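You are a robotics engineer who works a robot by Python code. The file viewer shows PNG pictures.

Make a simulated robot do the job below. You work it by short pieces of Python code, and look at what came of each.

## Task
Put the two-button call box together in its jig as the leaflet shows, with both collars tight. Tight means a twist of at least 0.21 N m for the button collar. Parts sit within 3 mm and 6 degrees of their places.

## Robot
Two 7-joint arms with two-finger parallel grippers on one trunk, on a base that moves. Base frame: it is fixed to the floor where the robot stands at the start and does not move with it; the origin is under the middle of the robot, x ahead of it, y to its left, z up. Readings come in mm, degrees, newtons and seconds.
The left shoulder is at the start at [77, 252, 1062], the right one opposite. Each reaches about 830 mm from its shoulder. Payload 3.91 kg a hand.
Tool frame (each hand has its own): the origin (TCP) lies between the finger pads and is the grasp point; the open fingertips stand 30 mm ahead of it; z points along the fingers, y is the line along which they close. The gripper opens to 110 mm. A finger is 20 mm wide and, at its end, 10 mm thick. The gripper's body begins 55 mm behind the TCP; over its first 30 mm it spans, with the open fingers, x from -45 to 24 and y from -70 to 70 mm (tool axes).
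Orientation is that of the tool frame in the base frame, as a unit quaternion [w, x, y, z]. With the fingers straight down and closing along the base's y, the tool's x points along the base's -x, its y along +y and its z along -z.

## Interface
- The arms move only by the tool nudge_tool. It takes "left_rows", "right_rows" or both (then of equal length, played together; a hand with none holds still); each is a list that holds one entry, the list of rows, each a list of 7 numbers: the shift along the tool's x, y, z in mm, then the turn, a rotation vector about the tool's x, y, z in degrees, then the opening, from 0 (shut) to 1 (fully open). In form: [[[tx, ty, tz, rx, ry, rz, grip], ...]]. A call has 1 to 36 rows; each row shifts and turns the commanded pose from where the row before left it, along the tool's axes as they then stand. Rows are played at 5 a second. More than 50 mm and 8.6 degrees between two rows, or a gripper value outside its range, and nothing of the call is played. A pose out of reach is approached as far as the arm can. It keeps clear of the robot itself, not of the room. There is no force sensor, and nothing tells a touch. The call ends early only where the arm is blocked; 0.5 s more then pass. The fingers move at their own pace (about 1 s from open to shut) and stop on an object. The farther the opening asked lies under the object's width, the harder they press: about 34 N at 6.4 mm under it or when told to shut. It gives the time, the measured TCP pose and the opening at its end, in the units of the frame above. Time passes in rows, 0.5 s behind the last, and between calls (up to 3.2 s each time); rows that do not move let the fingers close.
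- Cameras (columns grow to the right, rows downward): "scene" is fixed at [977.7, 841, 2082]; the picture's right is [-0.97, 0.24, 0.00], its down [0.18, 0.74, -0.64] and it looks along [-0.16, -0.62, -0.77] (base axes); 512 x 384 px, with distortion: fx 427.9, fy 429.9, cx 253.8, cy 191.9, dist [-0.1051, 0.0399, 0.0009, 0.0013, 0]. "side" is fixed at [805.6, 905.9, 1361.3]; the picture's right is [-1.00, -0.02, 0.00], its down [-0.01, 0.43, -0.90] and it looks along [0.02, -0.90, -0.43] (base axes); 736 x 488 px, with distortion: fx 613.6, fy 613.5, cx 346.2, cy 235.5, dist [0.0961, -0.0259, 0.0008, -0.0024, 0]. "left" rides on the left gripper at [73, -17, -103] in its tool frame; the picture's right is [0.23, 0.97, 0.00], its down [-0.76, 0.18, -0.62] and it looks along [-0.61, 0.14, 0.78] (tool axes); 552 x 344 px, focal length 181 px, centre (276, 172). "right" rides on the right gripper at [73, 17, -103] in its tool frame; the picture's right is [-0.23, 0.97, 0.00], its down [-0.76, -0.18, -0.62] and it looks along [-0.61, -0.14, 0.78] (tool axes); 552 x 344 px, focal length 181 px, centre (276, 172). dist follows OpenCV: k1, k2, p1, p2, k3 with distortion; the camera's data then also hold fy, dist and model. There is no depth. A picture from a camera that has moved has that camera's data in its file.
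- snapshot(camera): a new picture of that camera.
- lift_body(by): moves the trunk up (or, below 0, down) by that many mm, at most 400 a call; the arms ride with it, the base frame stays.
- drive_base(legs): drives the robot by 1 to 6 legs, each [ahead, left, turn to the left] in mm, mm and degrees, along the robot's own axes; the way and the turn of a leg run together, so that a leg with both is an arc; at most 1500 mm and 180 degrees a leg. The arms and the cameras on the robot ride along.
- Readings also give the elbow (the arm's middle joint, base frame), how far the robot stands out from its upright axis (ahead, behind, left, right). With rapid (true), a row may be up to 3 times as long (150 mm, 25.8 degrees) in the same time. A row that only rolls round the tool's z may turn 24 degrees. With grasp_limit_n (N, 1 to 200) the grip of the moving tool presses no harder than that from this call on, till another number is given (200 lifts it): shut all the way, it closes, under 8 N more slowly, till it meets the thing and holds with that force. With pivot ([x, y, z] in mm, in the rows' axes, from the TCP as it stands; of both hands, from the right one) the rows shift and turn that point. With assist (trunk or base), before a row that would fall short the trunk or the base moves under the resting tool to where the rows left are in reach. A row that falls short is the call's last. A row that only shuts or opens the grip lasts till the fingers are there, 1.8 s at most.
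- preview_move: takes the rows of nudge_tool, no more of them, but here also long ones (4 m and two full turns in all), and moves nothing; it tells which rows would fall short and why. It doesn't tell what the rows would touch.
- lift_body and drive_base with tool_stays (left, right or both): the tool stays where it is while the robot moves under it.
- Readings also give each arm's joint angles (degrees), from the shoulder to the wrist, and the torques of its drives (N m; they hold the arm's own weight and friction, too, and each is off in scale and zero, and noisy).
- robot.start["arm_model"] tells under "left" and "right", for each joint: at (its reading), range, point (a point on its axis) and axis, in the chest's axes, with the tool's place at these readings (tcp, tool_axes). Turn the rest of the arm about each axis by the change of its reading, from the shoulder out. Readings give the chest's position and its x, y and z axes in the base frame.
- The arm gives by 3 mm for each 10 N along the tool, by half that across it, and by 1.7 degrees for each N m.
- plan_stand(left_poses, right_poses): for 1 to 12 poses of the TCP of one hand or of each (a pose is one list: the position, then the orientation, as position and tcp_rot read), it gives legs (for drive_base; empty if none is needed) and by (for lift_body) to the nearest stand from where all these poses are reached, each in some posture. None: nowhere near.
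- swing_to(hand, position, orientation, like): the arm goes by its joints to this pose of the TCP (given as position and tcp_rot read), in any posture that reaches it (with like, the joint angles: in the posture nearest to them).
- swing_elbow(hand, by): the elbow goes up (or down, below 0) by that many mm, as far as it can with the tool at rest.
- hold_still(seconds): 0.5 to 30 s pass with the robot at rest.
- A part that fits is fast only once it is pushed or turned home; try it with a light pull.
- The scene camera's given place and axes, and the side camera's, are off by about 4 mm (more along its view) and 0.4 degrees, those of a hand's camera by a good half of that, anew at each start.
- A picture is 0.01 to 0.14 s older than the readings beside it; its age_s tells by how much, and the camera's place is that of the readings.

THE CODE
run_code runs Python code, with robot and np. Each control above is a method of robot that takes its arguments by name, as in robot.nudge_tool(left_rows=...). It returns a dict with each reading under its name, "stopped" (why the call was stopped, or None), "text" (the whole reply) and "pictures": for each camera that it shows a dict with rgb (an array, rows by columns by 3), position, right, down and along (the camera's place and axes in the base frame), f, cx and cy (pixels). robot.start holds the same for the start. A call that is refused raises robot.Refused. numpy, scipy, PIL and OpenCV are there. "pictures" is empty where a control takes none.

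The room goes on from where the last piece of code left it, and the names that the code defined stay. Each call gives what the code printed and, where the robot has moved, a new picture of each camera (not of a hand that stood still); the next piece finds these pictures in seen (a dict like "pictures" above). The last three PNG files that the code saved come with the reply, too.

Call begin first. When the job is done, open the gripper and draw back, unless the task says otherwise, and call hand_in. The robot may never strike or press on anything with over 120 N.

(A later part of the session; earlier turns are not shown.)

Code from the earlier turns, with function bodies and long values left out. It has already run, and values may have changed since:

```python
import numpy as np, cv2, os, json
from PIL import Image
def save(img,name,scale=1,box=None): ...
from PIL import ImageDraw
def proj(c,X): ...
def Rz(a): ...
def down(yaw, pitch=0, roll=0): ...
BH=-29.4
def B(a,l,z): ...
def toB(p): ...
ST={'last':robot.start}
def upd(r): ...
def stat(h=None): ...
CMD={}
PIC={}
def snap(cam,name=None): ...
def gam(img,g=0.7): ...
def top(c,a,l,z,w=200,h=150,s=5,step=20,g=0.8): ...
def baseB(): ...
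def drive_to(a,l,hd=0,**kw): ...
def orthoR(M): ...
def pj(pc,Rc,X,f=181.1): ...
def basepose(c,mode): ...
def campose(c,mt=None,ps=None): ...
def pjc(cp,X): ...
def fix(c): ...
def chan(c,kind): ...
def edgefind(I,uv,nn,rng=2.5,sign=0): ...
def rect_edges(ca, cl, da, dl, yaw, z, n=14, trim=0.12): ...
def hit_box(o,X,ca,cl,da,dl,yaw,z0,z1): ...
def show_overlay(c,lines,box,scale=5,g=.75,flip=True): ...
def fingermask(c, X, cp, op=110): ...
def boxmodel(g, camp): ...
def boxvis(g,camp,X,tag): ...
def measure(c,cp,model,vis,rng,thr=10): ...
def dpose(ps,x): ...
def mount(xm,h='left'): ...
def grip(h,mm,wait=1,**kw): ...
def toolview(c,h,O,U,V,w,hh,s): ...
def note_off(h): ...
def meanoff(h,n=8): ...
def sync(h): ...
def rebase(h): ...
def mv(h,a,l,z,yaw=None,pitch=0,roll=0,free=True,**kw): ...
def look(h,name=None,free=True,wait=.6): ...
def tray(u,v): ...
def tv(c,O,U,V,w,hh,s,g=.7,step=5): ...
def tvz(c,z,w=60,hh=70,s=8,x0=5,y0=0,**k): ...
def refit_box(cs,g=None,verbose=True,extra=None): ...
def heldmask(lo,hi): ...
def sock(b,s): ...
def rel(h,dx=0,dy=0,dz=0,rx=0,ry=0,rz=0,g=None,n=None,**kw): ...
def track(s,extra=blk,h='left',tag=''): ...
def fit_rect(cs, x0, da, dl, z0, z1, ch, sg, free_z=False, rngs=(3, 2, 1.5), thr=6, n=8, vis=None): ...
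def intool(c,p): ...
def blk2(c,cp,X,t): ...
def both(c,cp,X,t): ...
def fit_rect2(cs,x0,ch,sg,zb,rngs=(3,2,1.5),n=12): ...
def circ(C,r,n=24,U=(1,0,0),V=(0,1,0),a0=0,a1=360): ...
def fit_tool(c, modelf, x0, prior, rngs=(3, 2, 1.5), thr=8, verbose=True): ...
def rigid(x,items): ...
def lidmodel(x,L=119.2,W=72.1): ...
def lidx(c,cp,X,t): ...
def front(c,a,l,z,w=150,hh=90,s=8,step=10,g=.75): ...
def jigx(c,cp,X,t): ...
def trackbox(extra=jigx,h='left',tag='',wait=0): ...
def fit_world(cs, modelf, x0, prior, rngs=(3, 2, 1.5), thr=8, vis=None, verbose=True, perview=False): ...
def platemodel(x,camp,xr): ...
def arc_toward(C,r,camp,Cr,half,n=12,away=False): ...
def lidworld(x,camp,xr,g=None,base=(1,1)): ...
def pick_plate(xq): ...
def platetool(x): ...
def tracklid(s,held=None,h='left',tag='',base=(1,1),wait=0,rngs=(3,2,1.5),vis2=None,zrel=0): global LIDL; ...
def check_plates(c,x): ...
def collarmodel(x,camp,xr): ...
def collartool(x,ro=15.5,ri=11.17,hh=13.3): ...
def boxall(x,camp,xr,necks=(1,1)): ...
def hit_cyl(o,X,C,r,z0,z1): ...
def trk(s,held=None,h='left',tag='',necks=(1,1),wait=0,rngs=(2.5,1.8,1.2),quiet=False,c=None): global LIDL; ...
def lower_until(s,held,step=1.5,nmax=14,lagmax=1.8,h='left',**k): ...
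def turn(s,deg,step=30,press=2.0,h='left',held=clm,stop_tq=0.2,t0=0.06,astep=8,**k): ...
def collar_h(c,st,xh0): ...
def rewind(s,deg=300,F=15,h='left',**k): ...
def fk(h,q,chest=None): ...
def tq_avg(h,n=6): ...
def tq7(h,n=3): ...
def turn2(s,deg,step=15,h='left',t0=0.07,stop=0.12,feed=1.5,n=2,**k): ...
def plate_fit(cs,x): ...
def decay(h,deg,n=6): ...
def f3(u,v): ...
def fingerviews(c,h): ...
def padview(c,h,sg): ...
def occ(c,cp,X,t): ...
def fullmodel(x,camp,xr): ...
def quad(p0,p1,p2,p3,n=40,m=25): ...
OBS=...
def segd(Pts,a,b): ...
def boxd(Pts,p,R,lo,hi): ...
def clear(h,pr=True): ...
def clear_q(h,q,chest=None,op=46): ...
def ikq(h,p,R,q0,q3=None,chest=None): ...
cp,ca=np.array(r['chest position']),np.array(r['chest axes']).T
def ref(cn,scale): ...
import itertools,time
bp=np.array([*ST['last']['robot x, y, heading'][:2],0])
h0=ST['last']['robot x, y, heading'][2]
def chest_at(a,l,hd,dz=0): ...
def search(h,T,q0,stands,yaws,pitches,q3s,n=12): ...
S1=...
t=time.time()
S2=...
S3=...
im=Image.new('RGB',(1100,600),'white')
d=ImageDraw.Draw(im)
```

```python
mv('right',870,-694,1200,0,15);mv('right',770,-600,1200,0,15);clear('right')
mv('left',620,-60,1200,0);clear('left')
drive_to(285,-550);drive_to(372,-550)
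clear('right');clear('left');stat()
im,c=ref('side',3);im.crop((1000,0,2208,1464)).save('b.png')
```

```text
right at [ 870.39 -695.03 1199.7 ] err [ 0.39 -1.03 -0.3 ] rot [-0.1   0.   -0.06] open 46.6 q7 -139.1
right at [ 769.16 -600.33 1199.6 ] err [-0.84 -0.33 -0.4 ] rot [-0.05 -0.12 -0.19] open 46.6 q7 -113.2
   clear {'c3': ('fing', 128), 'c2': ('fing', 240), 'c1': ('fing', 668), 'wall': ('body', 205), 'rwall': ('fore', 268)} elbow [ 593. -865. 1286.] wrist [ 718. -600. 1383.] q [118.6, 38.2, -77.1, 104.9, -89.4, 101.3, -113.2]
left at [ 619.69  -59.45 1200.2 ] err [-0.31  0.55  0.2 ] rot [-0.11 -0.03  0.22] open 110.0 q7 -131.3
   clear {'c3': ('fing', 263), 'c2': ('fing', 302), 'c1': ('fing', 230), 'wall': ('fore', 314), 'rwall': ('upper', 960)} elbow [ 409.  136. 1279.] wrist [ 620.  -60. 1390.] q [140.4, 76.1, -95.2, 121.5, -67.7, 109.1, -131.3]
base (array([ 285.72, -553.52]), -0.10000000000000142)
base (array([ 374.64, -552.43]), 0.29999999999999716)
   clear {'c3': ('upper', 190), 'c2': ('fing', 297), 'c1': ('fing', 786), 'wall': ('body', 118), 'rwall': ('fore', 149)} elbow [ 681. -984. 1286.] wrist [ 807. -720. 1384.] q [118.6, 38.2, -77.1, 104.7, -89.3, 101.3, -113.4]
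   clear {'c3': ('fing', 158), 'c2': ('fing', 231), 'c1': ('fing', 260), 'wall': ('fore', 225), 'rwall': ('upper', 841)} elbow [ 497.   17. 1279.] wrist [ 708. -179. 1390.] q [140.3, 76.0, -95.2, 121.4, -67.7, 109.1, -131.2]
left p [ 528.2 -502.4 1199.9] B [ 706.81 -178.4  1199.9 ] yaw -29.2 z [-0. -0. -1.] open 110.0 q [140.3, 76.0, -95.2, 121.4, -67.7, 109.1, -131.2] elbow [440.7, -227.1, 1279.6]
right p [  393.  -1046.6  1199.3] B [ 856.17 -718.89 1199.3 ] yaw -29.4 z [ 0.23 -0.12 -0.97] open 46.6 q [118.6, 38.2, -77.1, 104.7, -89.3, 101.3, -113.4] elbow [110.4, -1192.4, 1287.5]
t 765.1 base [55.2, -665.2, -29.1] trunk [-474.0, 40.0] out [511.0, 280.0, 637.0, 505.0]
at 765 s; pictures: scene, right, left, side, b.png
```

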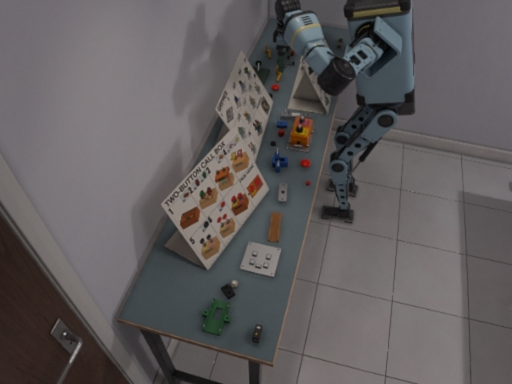

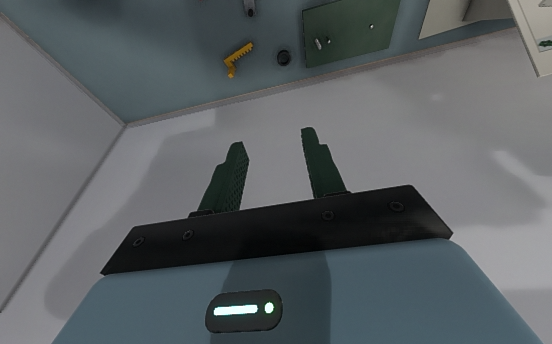

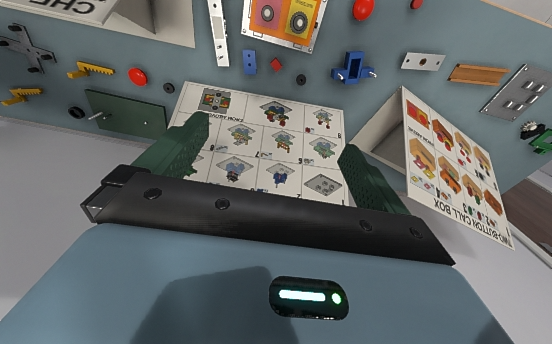

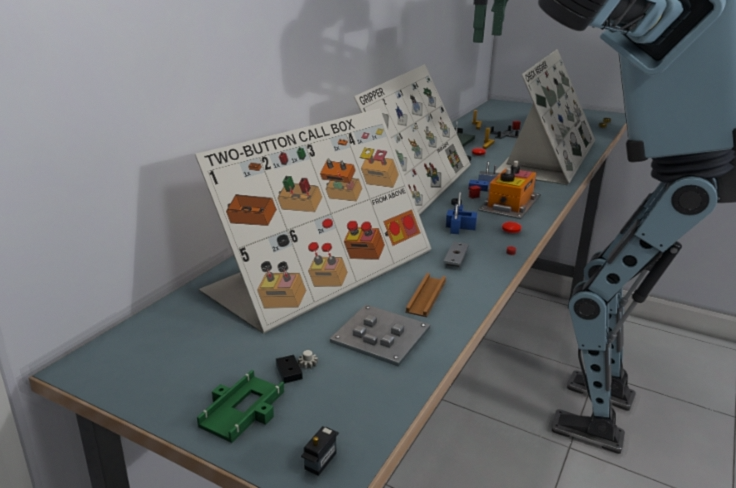

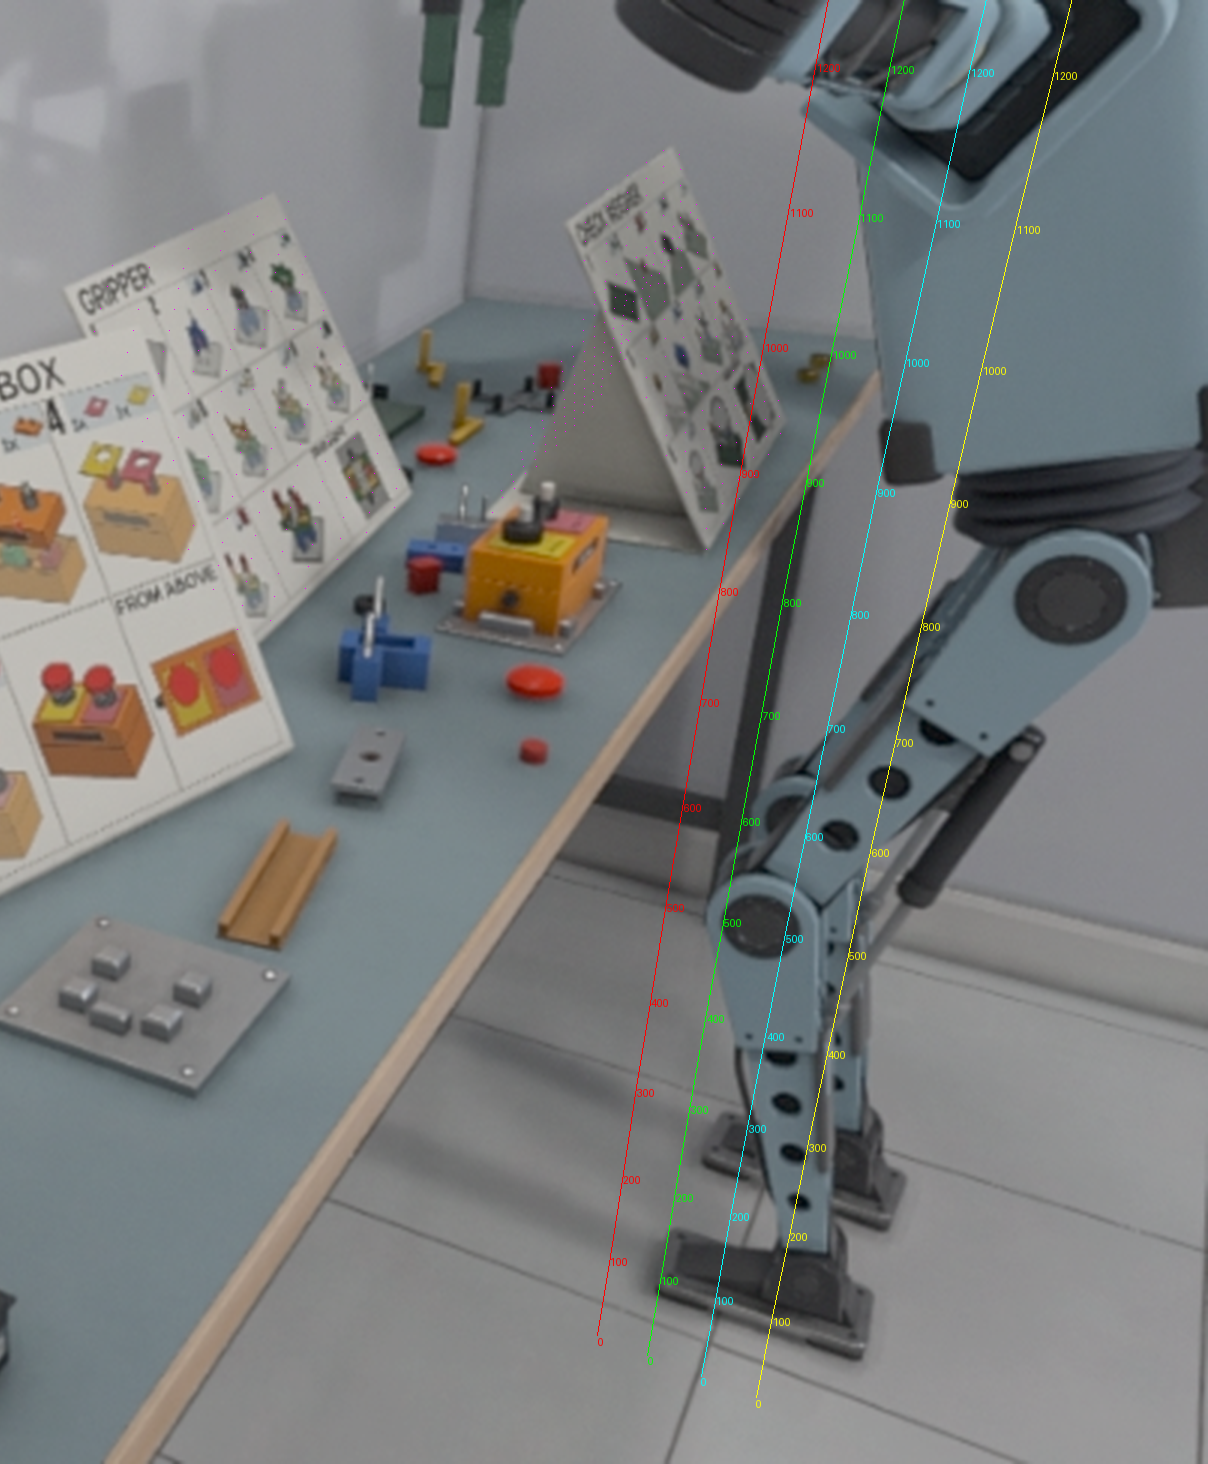

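```python
def elbow_up(h,by):
    r=upd(robot.swing_elbow(hand=h,by=by));print('  swing',r['stopped'],r['text'][:150].replace('\n',' '));clear(h);return r
mv('right',880,-694,1100,0,17);clear('right')
mv('right',890,-694,1050,0,17);clear('right')
elbow_up('right',50)
mv('right',900,-694,1010,0,17);clear('right')
```

```text
right at [ 879.75 -693.32 1100.6 ] err [-0.25  0.68  0.6 ] rot [ 0.08  0.01 -0.12] open 46.6 q7 -110.5
   clear {'c3': ('cam', 106), 'c2': ('fing', 247), 'c1': ('fing', 755), 'wall': ('body', 97), 'rwall': ('fore', 162)} elbow [ 696. -971. 1238.] wrist [ 824. -694. 1283.] q [109.1, 35.7, -82.7, 105.8, -101.5, 92.0, -110.5]
right at [ 889.11 -695.05 1050.5 ] err [-0.89 -1.05  0.5 ] rot [ 0.1  -0.1  -0.12] open 46.6 q7 -111.0
   clear {'c3': ('cam', 81), 'c2': ('fing', 245), 'c1': ('fore', 753), 'wall': ('body', 88), 'rwall': ('fore', 162)} elbow [ 697. -971. 1213.] wrist [ 834. -696. 1232.] q [104.3, 35.7, -85.4, 104.6, -106.6, 87.4, -111.0]
  swing None time_s: 767.9 left_position: [528.2, -502.5, 1200.2] left_tcp_rot: [0.0, 0.252, 0.968, -0.001] left_opening: 110.0 left_joint angles: [140.8, 76.0, -9
   clear {'c3': ('cam', 82), 'c2': ('fing', 245), 'c1': ('fore', 752), 'wall': ('body', 87), 'rwall': ('fore', 164)} elbow [ 695. -969. 1260.] wrist [ 833. -695. 1232.] q [116.1, 35.3, -99.6, 104.8, -99.8, 78.1, -108.7]
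right at [ 901.03 -694.41 1011.  ] err [ 1.03 -0.41  1.  ] rot [ 0.13 -0.21 -0.11] open 46.6 q7 -109.1
   clear {'c3': ('cam', 81), 'c2': ('fing', 244), 'c1': ('fore', 746), 'wall': ('body', 76), 'rwall': ('fore', 169)} elbow [ 700. -964. 1239.] wrist [ 844. -695. 1192.] q [112.0, 34.2, -101.3, 102.0, -103.7, 74.7, -109.1]
at 769 s; pictures: scene, right, side
```

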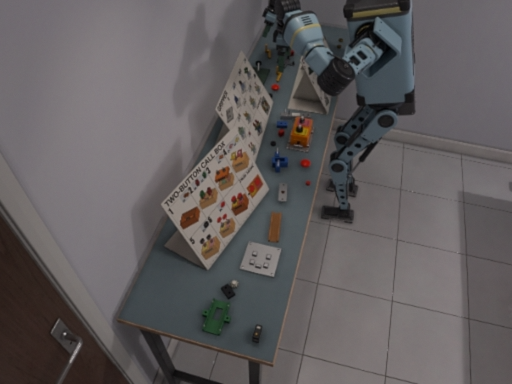

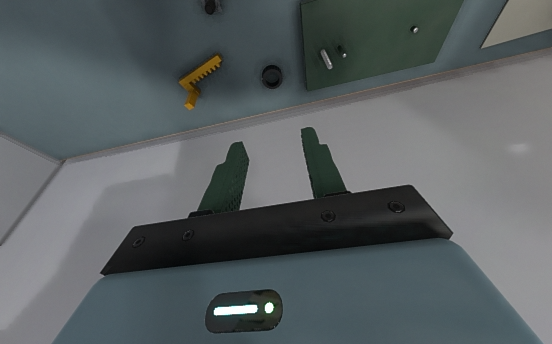

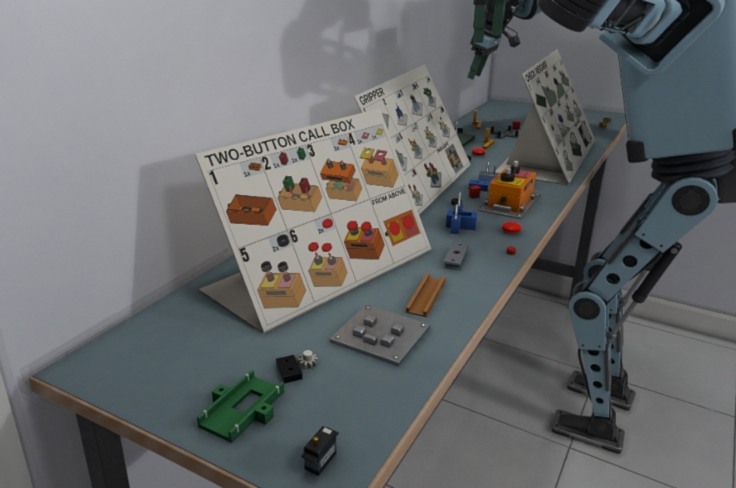

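```python
elbow_up('right',55)
for a,z in[(910,970),(918,935)]:
    mv('right',a,-694,z,0,17)
    if clear('right')<35: break
elbow_up('right',20)
c=look('right','K2');cl=look('left','KL')
save(top(fix(c),946,-694,812.5,160,120,7,10),'b.png')
save(gam(cl['rgb'],.8),'a.png',4,(0,0,260,220))
```

```text
swing None time_s: 769.9 left_position: [528.3, -502.6, 1199.7] left_tcp_rot: [-0.001, 0.252, 0.968, 0.0] left_opening: 110.0 left_joint angles: [140.2, 76.0, -9
   clear {'c3': ('cam', 81), 'c2': ('fing', 243), 'c1': ('fore', 745), 'wall': ('body', 75), 'rwall': ('fore', 188)} elbow [ 700. -945. 1297.] wrist [ 845. -694. 1191.] q [123.9, 30.2, -118.3, 101.7, -95.6, 62.4, -106.9]
right at [ 910.68 -694.02  969.5 ] err [ 0.68 -0.02 -0.5 ] rot [ 0.1  -0.1  -0.12] open 46.6 q7 -106.6
   clear {'c3': ('cam', 78), 'c2': ('fing', 244), 'c1': ('fore', 740), 'wall': ('body', 66), 'rwall': ('fore', 196)} elbow [ 709. -937. 1274.] wrist [ 855. -694. 1151.] q [119.2, 28.7, -119.6, 98.3, -99.2, 59.4, -106.6]
right at [ 918.05 -694.46  934.1 ] err [ 0.05 -0.46 -0.9 ] rot [ 0.08  0.01 -0.12] open 46.6 q7 -106.3
   clear {'c3': ('fore', 80), 'c2': ('fore', 238), 'c1': ('fore', 737), 'wall': ('body', 59), 'rwall': ('fore', 207)} elbow [ 717. -926. 1256.] wrist [ 863. -693. 1117.] q [116.3, 26.7, -121.8, 94.8, -101.1, 55.9, -106.3]
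  swing None time_s: 772.2 left_position: [528.2, -502.6, 1199.7] left_tcp_rot: [-0.001, 0.252, 0.968, 0.0] left_opening: 110.0 left_joint angles: [140.2, 76.0, -9
   clear {'c3': ('cam', 82), 'c2': ('fore', 239), 'c1': ('fore', 738), 'wall': ('body', 59), 'rwall': ('fore', 218)} elbow [ 717. -915. 1275.] wrist [ 863. -694. 1116.] q [119.8, 24.2, -127.7, 94.5, -97.8, 51.3, -105.4]
at 773 s; pictures: scene, right, side, b.png, a.png
```

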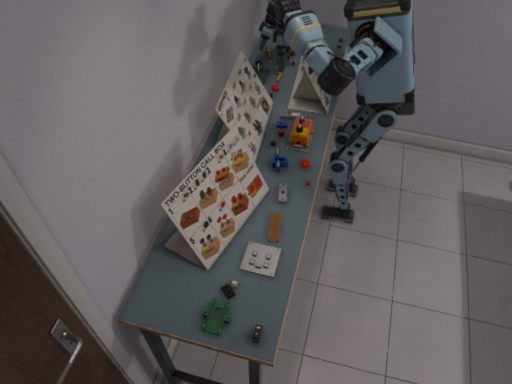

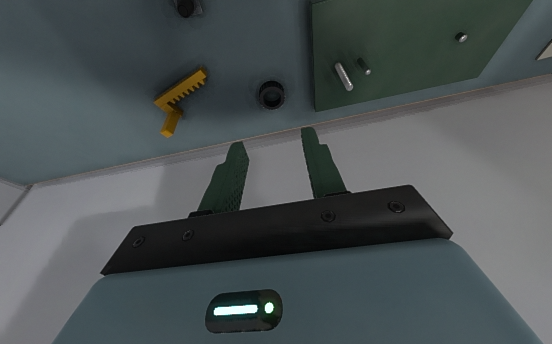

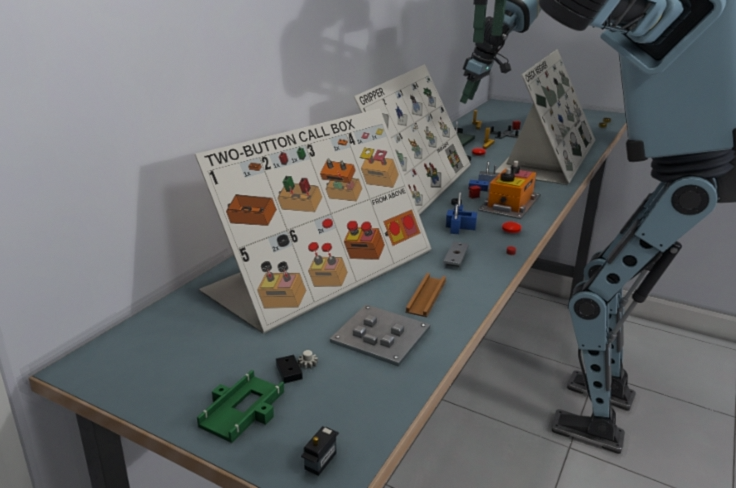

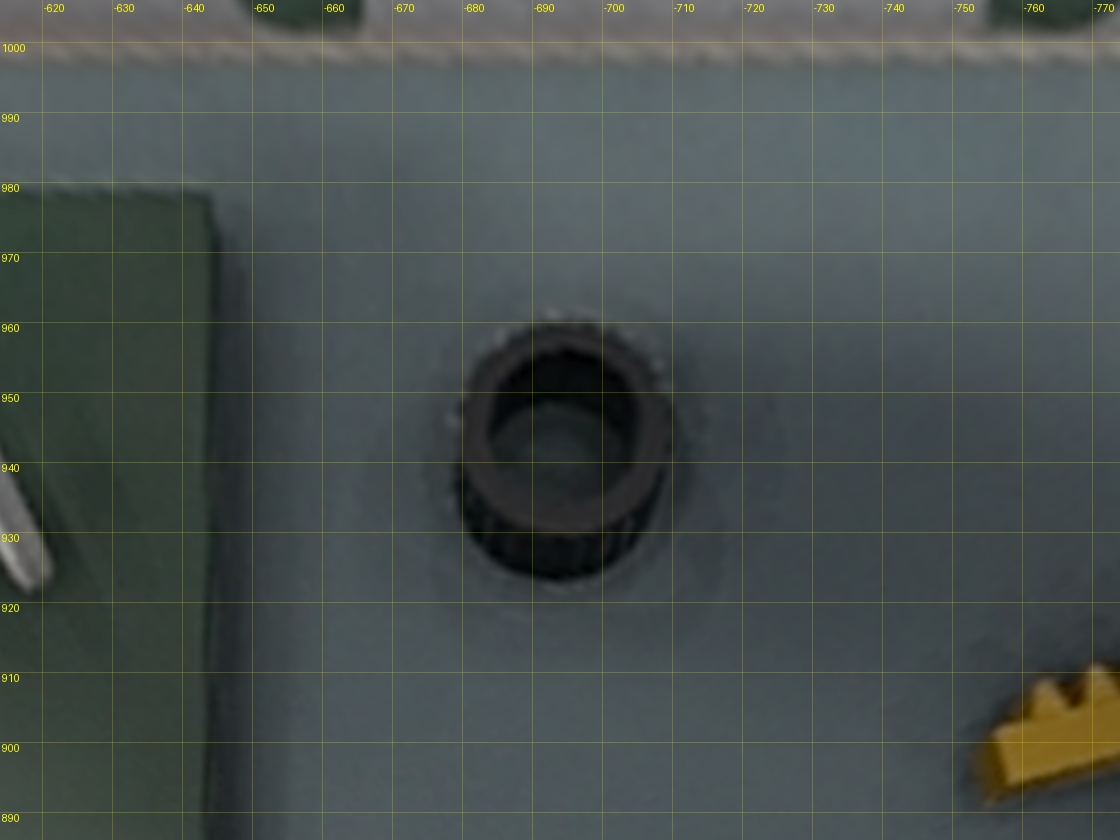

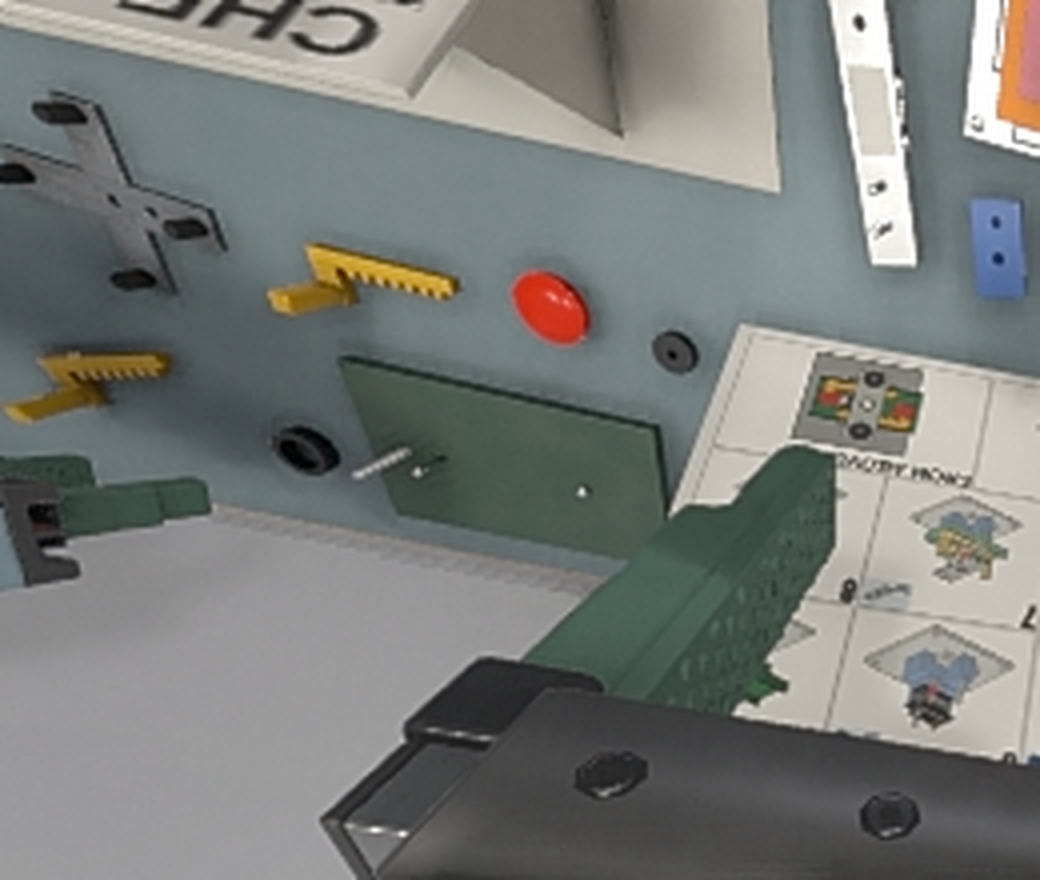

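```python
for a,z in[(925,900),(928,866)]:
    mv('right',a,-694.4,z,0,17)
    if clear('right')<35: break
c3_=look('right','K3')
x,L=fit_world([PIC['K2'],PIC['K3']],collarmodel,[945,-694.4,812.5,15.5,11.17,13.6],np.array([5,5,3,.05,.05,.5]),thr=4,rngs=(2,1.5,1.2))
x,L=fit_world([PIC['K3']],collarmodel,[945,-694.4,812.5,15.5,11.17,13.6],np.array([5,5,3,.05,.05,.5]),thr=4,rngs=(2,1.5,1.2))
save(top(fix(c3_),946,-694,x[2],100,80,10,10),'b.png')
```

```text
right at [ 926.29 -694.64  900.3 ] err [ 1.29 -0.24  0.3 ] rot [-0.03 -0.02 -0.14] open 46.6 q7 -106.2
   clear {'c3': ('fore', 68), 'c2': ('fore', 235), 'c1': ('fore', 738), 'wall': ('body', 50), 'rwall': ('fore', 220)} elbow [ 722. -913. 1244.] wrist [ 870. -696. 1082.] q [113.5, 23.8, -125.7, 90.1, -101.6, 50.9, -106.2]
right at [ 928.53 -694.53  865.5 ] err [ 0.53 -0.13 -0.5 ] rot [ 0.19 -0.06  0.04] open 46.6 q7 -105.8
   clear {'c3': ('fore', 52), 'c2': ('fore', 230), 'c1': ('fore', 738), 'wall': ('body', 48), 'rwall': ('fore', 229)} elbow [ 725. -904. 1220.] wrist [ 872. -695. 1048.] q [109.3, 22.2, -126.4, 86.4, -104.0, 48.5, -105.8]
fit [ 945.41 -694.74  811.9    15.25   11.07   13.29] n 119 med 0.09 
fit [ 947.15 -695.03  810.02   15.48   11.2    13.53] n 62 med 0.08 
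at 775 s; pictures: scene, right, side, b.png
```

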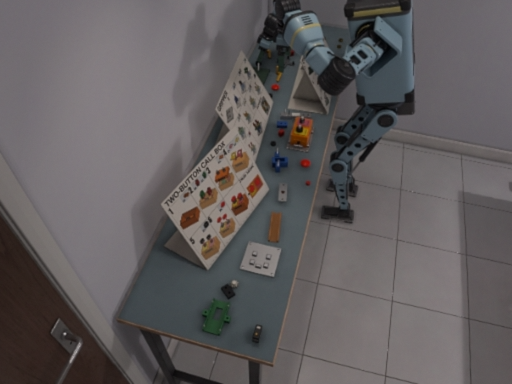

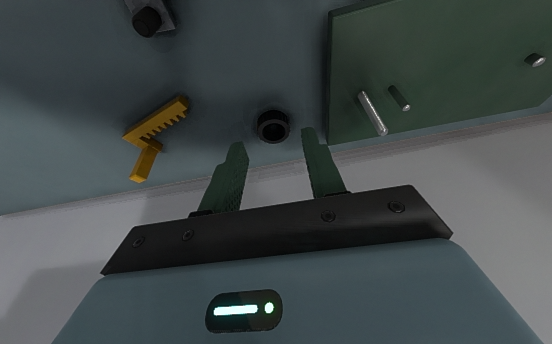

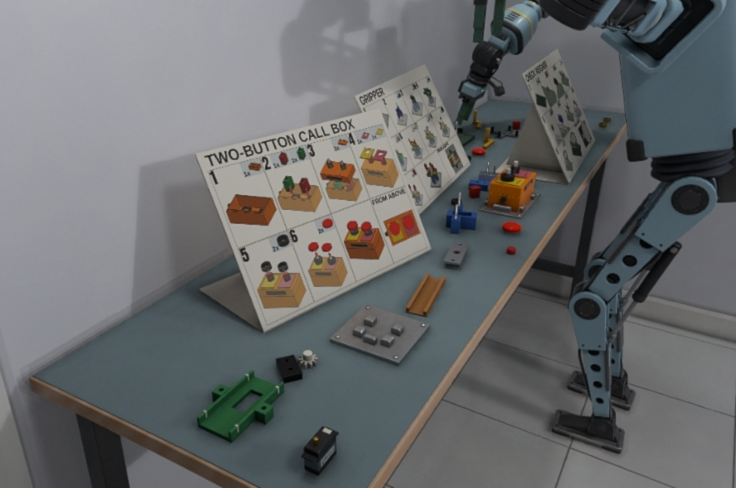

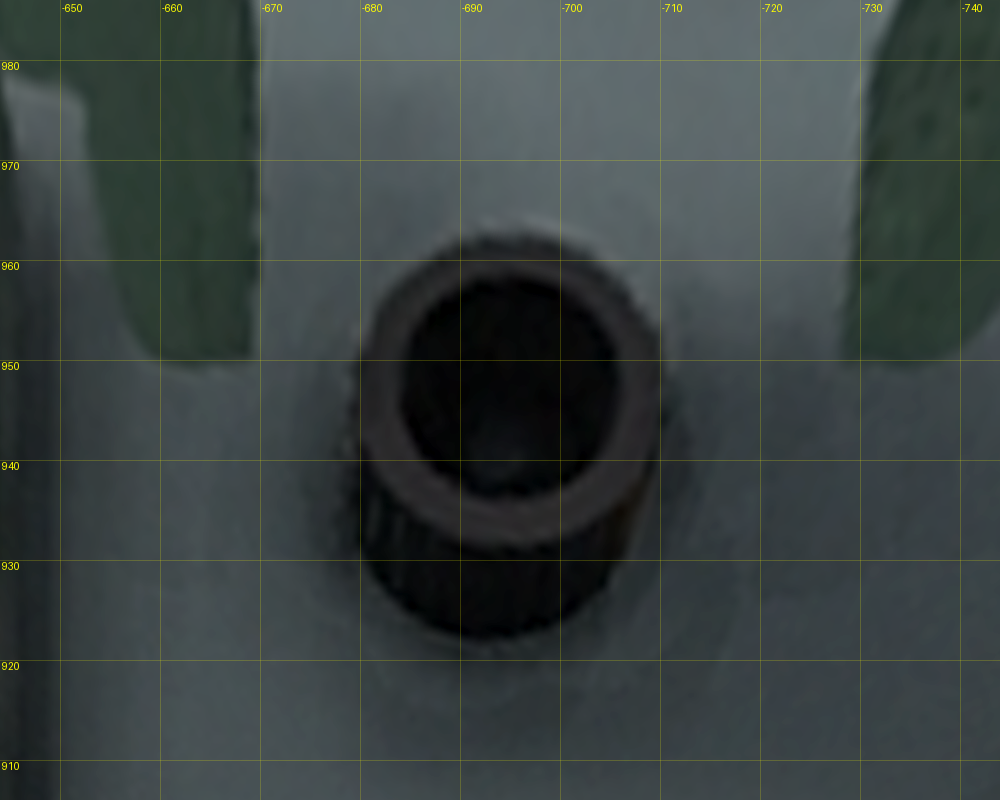

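```python
elbow_up('right',15)
mv('right',934.5,-694.7,845,0,17,step=12);clear('right')
mv('right',938,-694.7,833,0,17,step=6);clear('right')
c=look('right','K4')
x,L=fit_world([c],collarmodel,[945.4,-694.7,812,15.3,11.1,13.3],np.array([5,5,3,.05,.05,.5]),thr=4,rngs=(2,1.5,1.2));print(intool(c,B(*x[:3])))
grip('right',0,grasp_limit_n=15);upd(robot.hold_still(seconds=.7));print(ST['last']['right_opening'])
c2=look('right','K5')
save(np.hstack([gam(k['rgb'],.7)[90:220,200:350] for k in(c,c2)]),'b.png',5)
```

```text
swing None time_s: 776.2 left_position: [528.1, -502.7, 1199.9] left_tcp_rot: [-0.001, 0.252, 0.968, 0.0] left_opening: 110.0 left_joint angles: [140.1, 76.0, -9
   clear {'c3': ('fore', 58), 'c2': ('fore', 230), 'c1': ('fore', 738), 'wall': ('body', 49), 'rwall': ('fore', 242)} elbow [ 728. -891. 1238.] wrist [ 872. -695. 1047.] q [112.8, 19.4, -132.7, 86.4, -100.3, 43.9, -104.4]
right at [ 934.28 -694.96  845.2 ] err [-0.22 -0.26  0.2 ] rot [ 0.21 -0.08 -0.1 ] open 46.6 q7 -106.0
   clear {'c3': ('fore', 49), 'c2': ('fore', 228), 'c1': ('fore', 739), 'wall': ('body', 43), 'rwall': ('fore', 243)} elbow [ 730. -890. 1215.] wrist [ 879. -695. 1028.] q [108.8, 19.5, -130.1, 82.8, -102.3, 44.5, -106.0]
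right at [ 937.24 -695.13  831.6 ] err [-0.76 -0.43 -1.4 ] rot [-0.4  -0.22  0.28] open 46.6 q7 -107.9
   clear {'c3': ('fore', 41), 'c2': ('fore', 227), 'c1': ('fore', 740), 'wall': ('body', 40), 'rwall': ('fore', 243)} elbow [ 729. -890. 1197.] wrist [ 882. -695. 1014.] q [105.3, 19.7, -127.4, 80.2, -104.3, 45.8, -107.9]
fit [ 945.48 -694.36  812.01   15.3    11.1    13.32] n 59 med 0.06 
[-1.58  0.66 21.62]
right opening 31.3
31.3
at 781 s; pictures: scene, right, side, b.png
```

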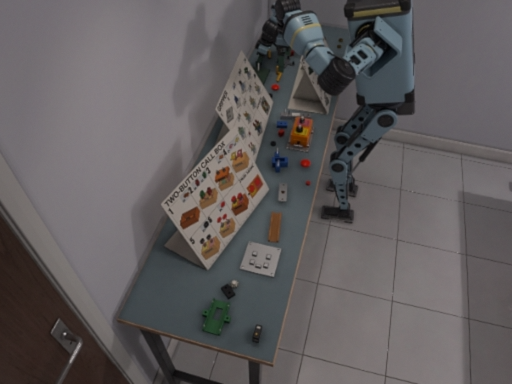

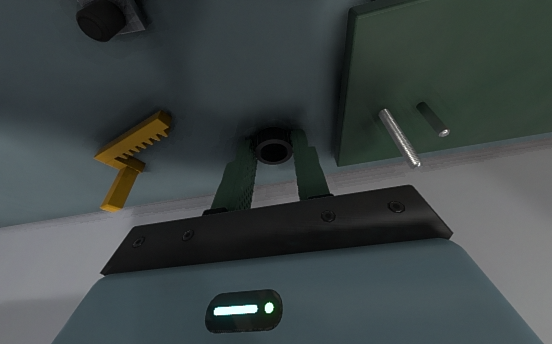

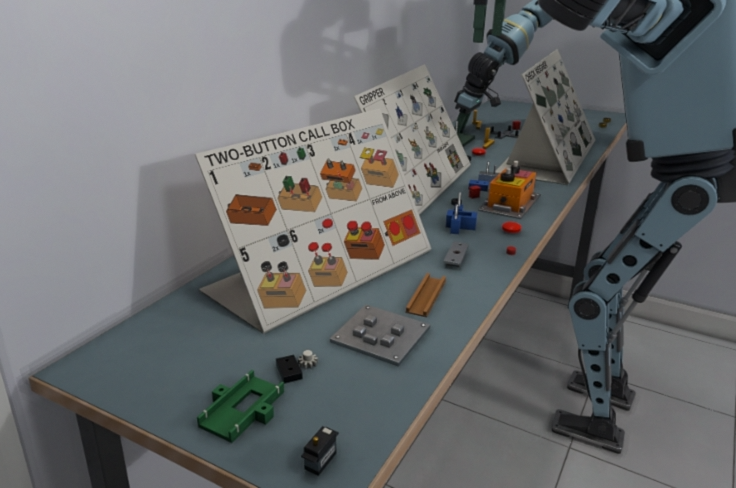

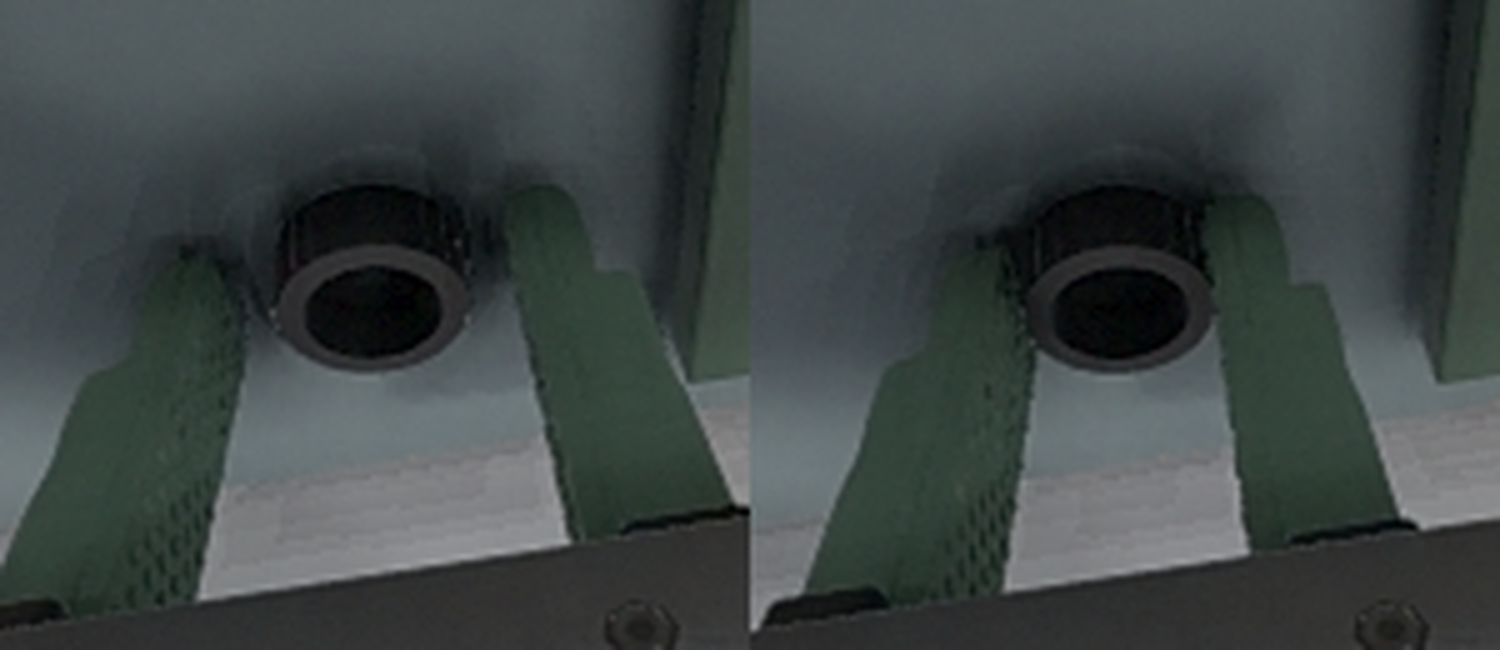

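```python
GRASP_C2=(CMD['right'],intool(c,B(*x[:3])))
mv('right',934,-694.7,860,0,17,step=14);clear('right');ca_=look('right','K6',wait=0)
for a,z in[(925,900),(912,960),(895,1030),(880,1100),(860,1200)]:
    mv('right',a,-694.7,z,0,17)
    if clear('right')<30: break
cb_=look('right','K7')
save(np.hstack([gam(k['rgb'],.7)[90:220,200:350] for k in(ca_,cb_)]),'b.png',5)
```

```text
right at [ 933.2  -693.85  859.8 ] err [-0.8   0.85 -0.2 ] rot [-0.1   0.09  0.1 ] open 31.3 q7 -107.2
   clear {'c3': ('fore', 52), 'c2': ('fore', 228), 'c1': ('fore', 738), 'wall': ('body', 44), 'rwall': ('fore', 233)} elbow [ 727. -900. 1216.] wrist [ 878. -695. 1042.] q [108.6, 21.4, -126.6, 84.4, -103.5, 48.0, -107.2]
right at [ 925.18 -694.69  898.9 ] err [ 0.18  0.01 -1.1 ] rot [-0.17 -0.16  0.21] open 31.3 q7 -106.2
   clear {'c3': ('fore', 67), 'c2': ('fore', 234), 'c1': ('fore', 738), 'wall': ('body', 52), 'rwall': ('fore', 219)} elbow [ 722. -914. 1242.] wrist [ 869. -695. 1081.] q [113.3, 24.0, -125.4, 90.5, -102.2, 51.4, -106.2]
right at [ 911.33 -696.19  958.9 ] err [-0.67 -1.49 -1.1 ] rot [-0.2  -0.05  0.2 ] open 31.3 q7 -106.3
   clear {'c3': ('cam', 76), 'c2': ('body', 246), 'c1': ('fore', 740), 'wall': ('body', 65), 'rwall': ('fore', 203)} elbow [ 711. -931. 1278.] wrist [ 856. -694. 1142.] q [120.0, 27.2, -122.8, 97.5, -98.6, 56.7, -106.3]
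right at [ 893.76 -694.95 1030.  ] err [-1.24 -0.25  0.  ] rot [-0.2  -0.05  0.2 ] open 31.3 q7 -107.1
   clear {'c3': ('cam', 79), 'c2': ('fing', 245), 'c1': ('fore', 748), 'wall': ('body', 83), 'rwall': ('fore', 186)} elbow [ 694. -947. 1315.] wrist [ 838. -694. 1212.] q [127.3, 30.5, -119.0, 103.5, -93.1, 63.2, -107.1]
right at [ 880.8  -694.56 1099.2 ] err [ 0.8   0.14 -0.8 ] rot [-0.2  -0.05  0.2 ] open 31.3 q7 -109.4
   clear {'c3': ('cam', 105), 'c2': ('fing', 248), 'c1': ('fing', 757), 'wall': ('body', 96), 'rwall': ('fore', 177)} elbow [ 675. -956. 1349.] wrist [ 824. -695. 1281.] q [135.5, 32.2, -115.8, 105.9, -85.3, 68.9, -109.4]
right at [ 859.64 -694.89 1201.7 ] err [-0.36 -0.19  1.7 ] rot [-0.28  0.03 -0.18] open 31.3 q7 -113.4
   clear {'c3': ('cam', 190), 'c2': ('fing', 276), 'c1': ('fing', 763), 'wall': ('body', 117), 'rwall': ('fore', 174)} elbow [ 647. -960. 1390.] wrist [ 804. -694. 1382.] q [143.2, 33.2, -109.4, 103.8, -75.4, 79.0, -113.4]
at 787 s; pictures: scene, right, side, b.png
```

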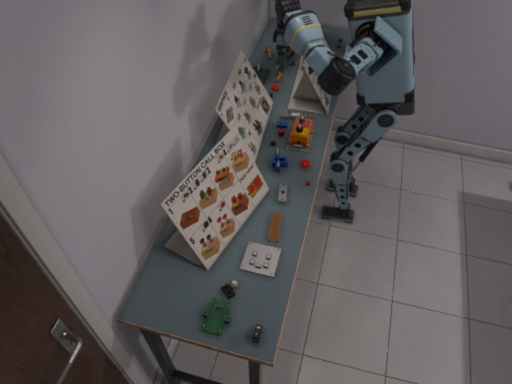

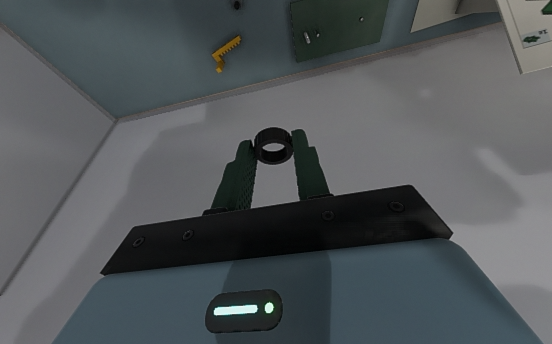

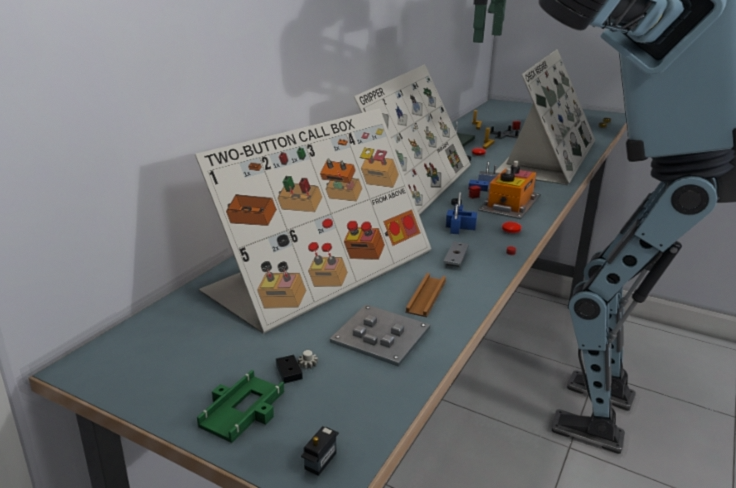

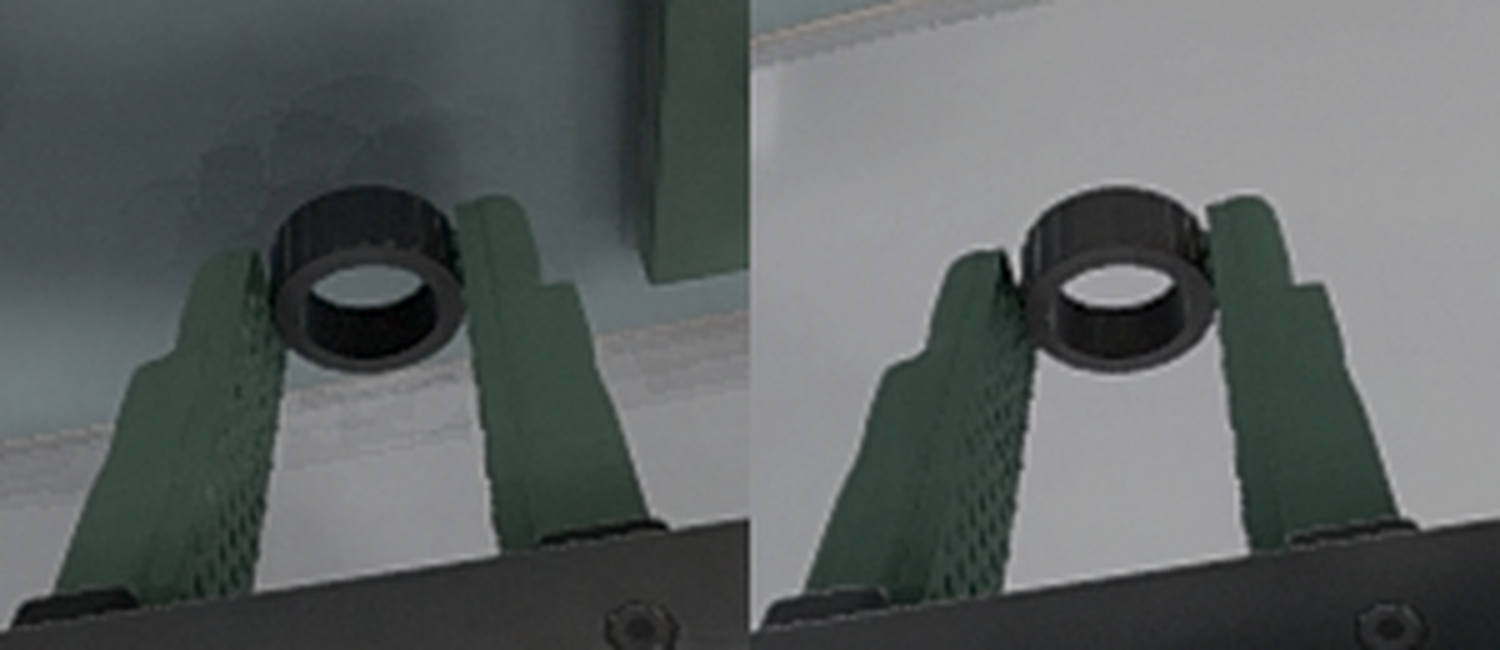

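```python
mv('right',800,-720,1200,0,17)
elbow_up('right',-90)
drive_to(110,-550)
clear('right');clear('left')
mv('left',600,-20,1150,0,0);clear('left')
c=look('left','L1')
save(top(fix(c),620,-20,802,640,300,2.5),'b.png');stat()
```

```text
right at [ 800.59 -719.67 1200.  ] err [0.59 0.33 0.  ] rot [-0.17  0.06 -0.16] open 31.3 q7 -107.8
  swing None time_s: 789.4 left_position: [528.0, -502.1, 1200.1] left_tcp_rot: [0.0, 0.252, 0.968, -0.001] left_opening: 110.0 left_joint angles: [139.3, 76.1, -9
   clear {'c3': ('fing', 148), 'c2': ('fing', 315), 'c1': ('fing', 785), 'wall': ('body', 176), 'rwall': ('fore', 128)} elbow [  659. -1005.  1304.] wrist [ 746. -720. 1382.] q [123.2, 42.6, -80.2, 117.4, -85.3, 99.1, -104.4]
base (array([ 109.13, -543.64]), 0.5999999999999979)
   clear {'c3': ('fing', 168), 'c2': ('fing', 469), 'c1': ('fing', 822), 'wall': ('body', 437), 'rwall': ('fore', 132)} elbow [  398. -1001.  1303.] wrist [ 484. -715. 1381.] q [123.2, 42.6, -80.2, 117.4, -85.3, 99.1, -104.5]
   clear {'c3': ('fing', 272), 'c2': ('fing', 463), 'c1': ('fing', 425), 'wall': ('fore', 489), 'rwall': ('upper', 845)} elbow [ 232.   22. 1278.] wrist [ 444. -174. 1389.] q [139.3, 76.1, -94.6, 121.5, -68.0, 109.0, -131.2]
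left at [ 599.84  -20.36 1150.4 ] err [-0.16 -0.36  0.4 ] rot [-0.11 -0.03  0.33] open 110.0 q7 -171.1
   clear {'c3': ('fing', 289), 'c2': ('fing', 296), 'c1': ('fing', 212), 'wall': ('fore', 333), 'rwall': ('upper', 845)} elbow [ 298.   -6. 1276.] wrist [ 600.  -21. 1339.] q [125.5, 64.8, -98.7, 73.8, -84.5, 101.3, -171.1]
left p [ 512.7 -312.3 1150.4] B [ 599.98  -20.39 1150.4 ] yaw -29.1 z [-0. -0. -1.] open 110.0 q [125.5, 64.8, -98.7, 73.7, -84.5, 101.3, -171.1] elbow [258.0, -153.0, 1276.7]
right p [ 118.2 -888.3 1199.7] B [ 539.05 -715.87 1199.7 ] yaw -29.4 z [ 0.25 -0.14 -0.96] open 31.3 q [122.6, 42.6, -80.6, 117.3, -85.6, 98.7, -104.6] elbow [-146.9, -1068.3, 1307.7]
t 795.7 base [-171.8, -527.2, -28.8] trunk [-476.0, 39.0] out [539.0, 280.0, 605.0, 523.0]
at 796 s; pictures: scene, right, left, side, b.png
```

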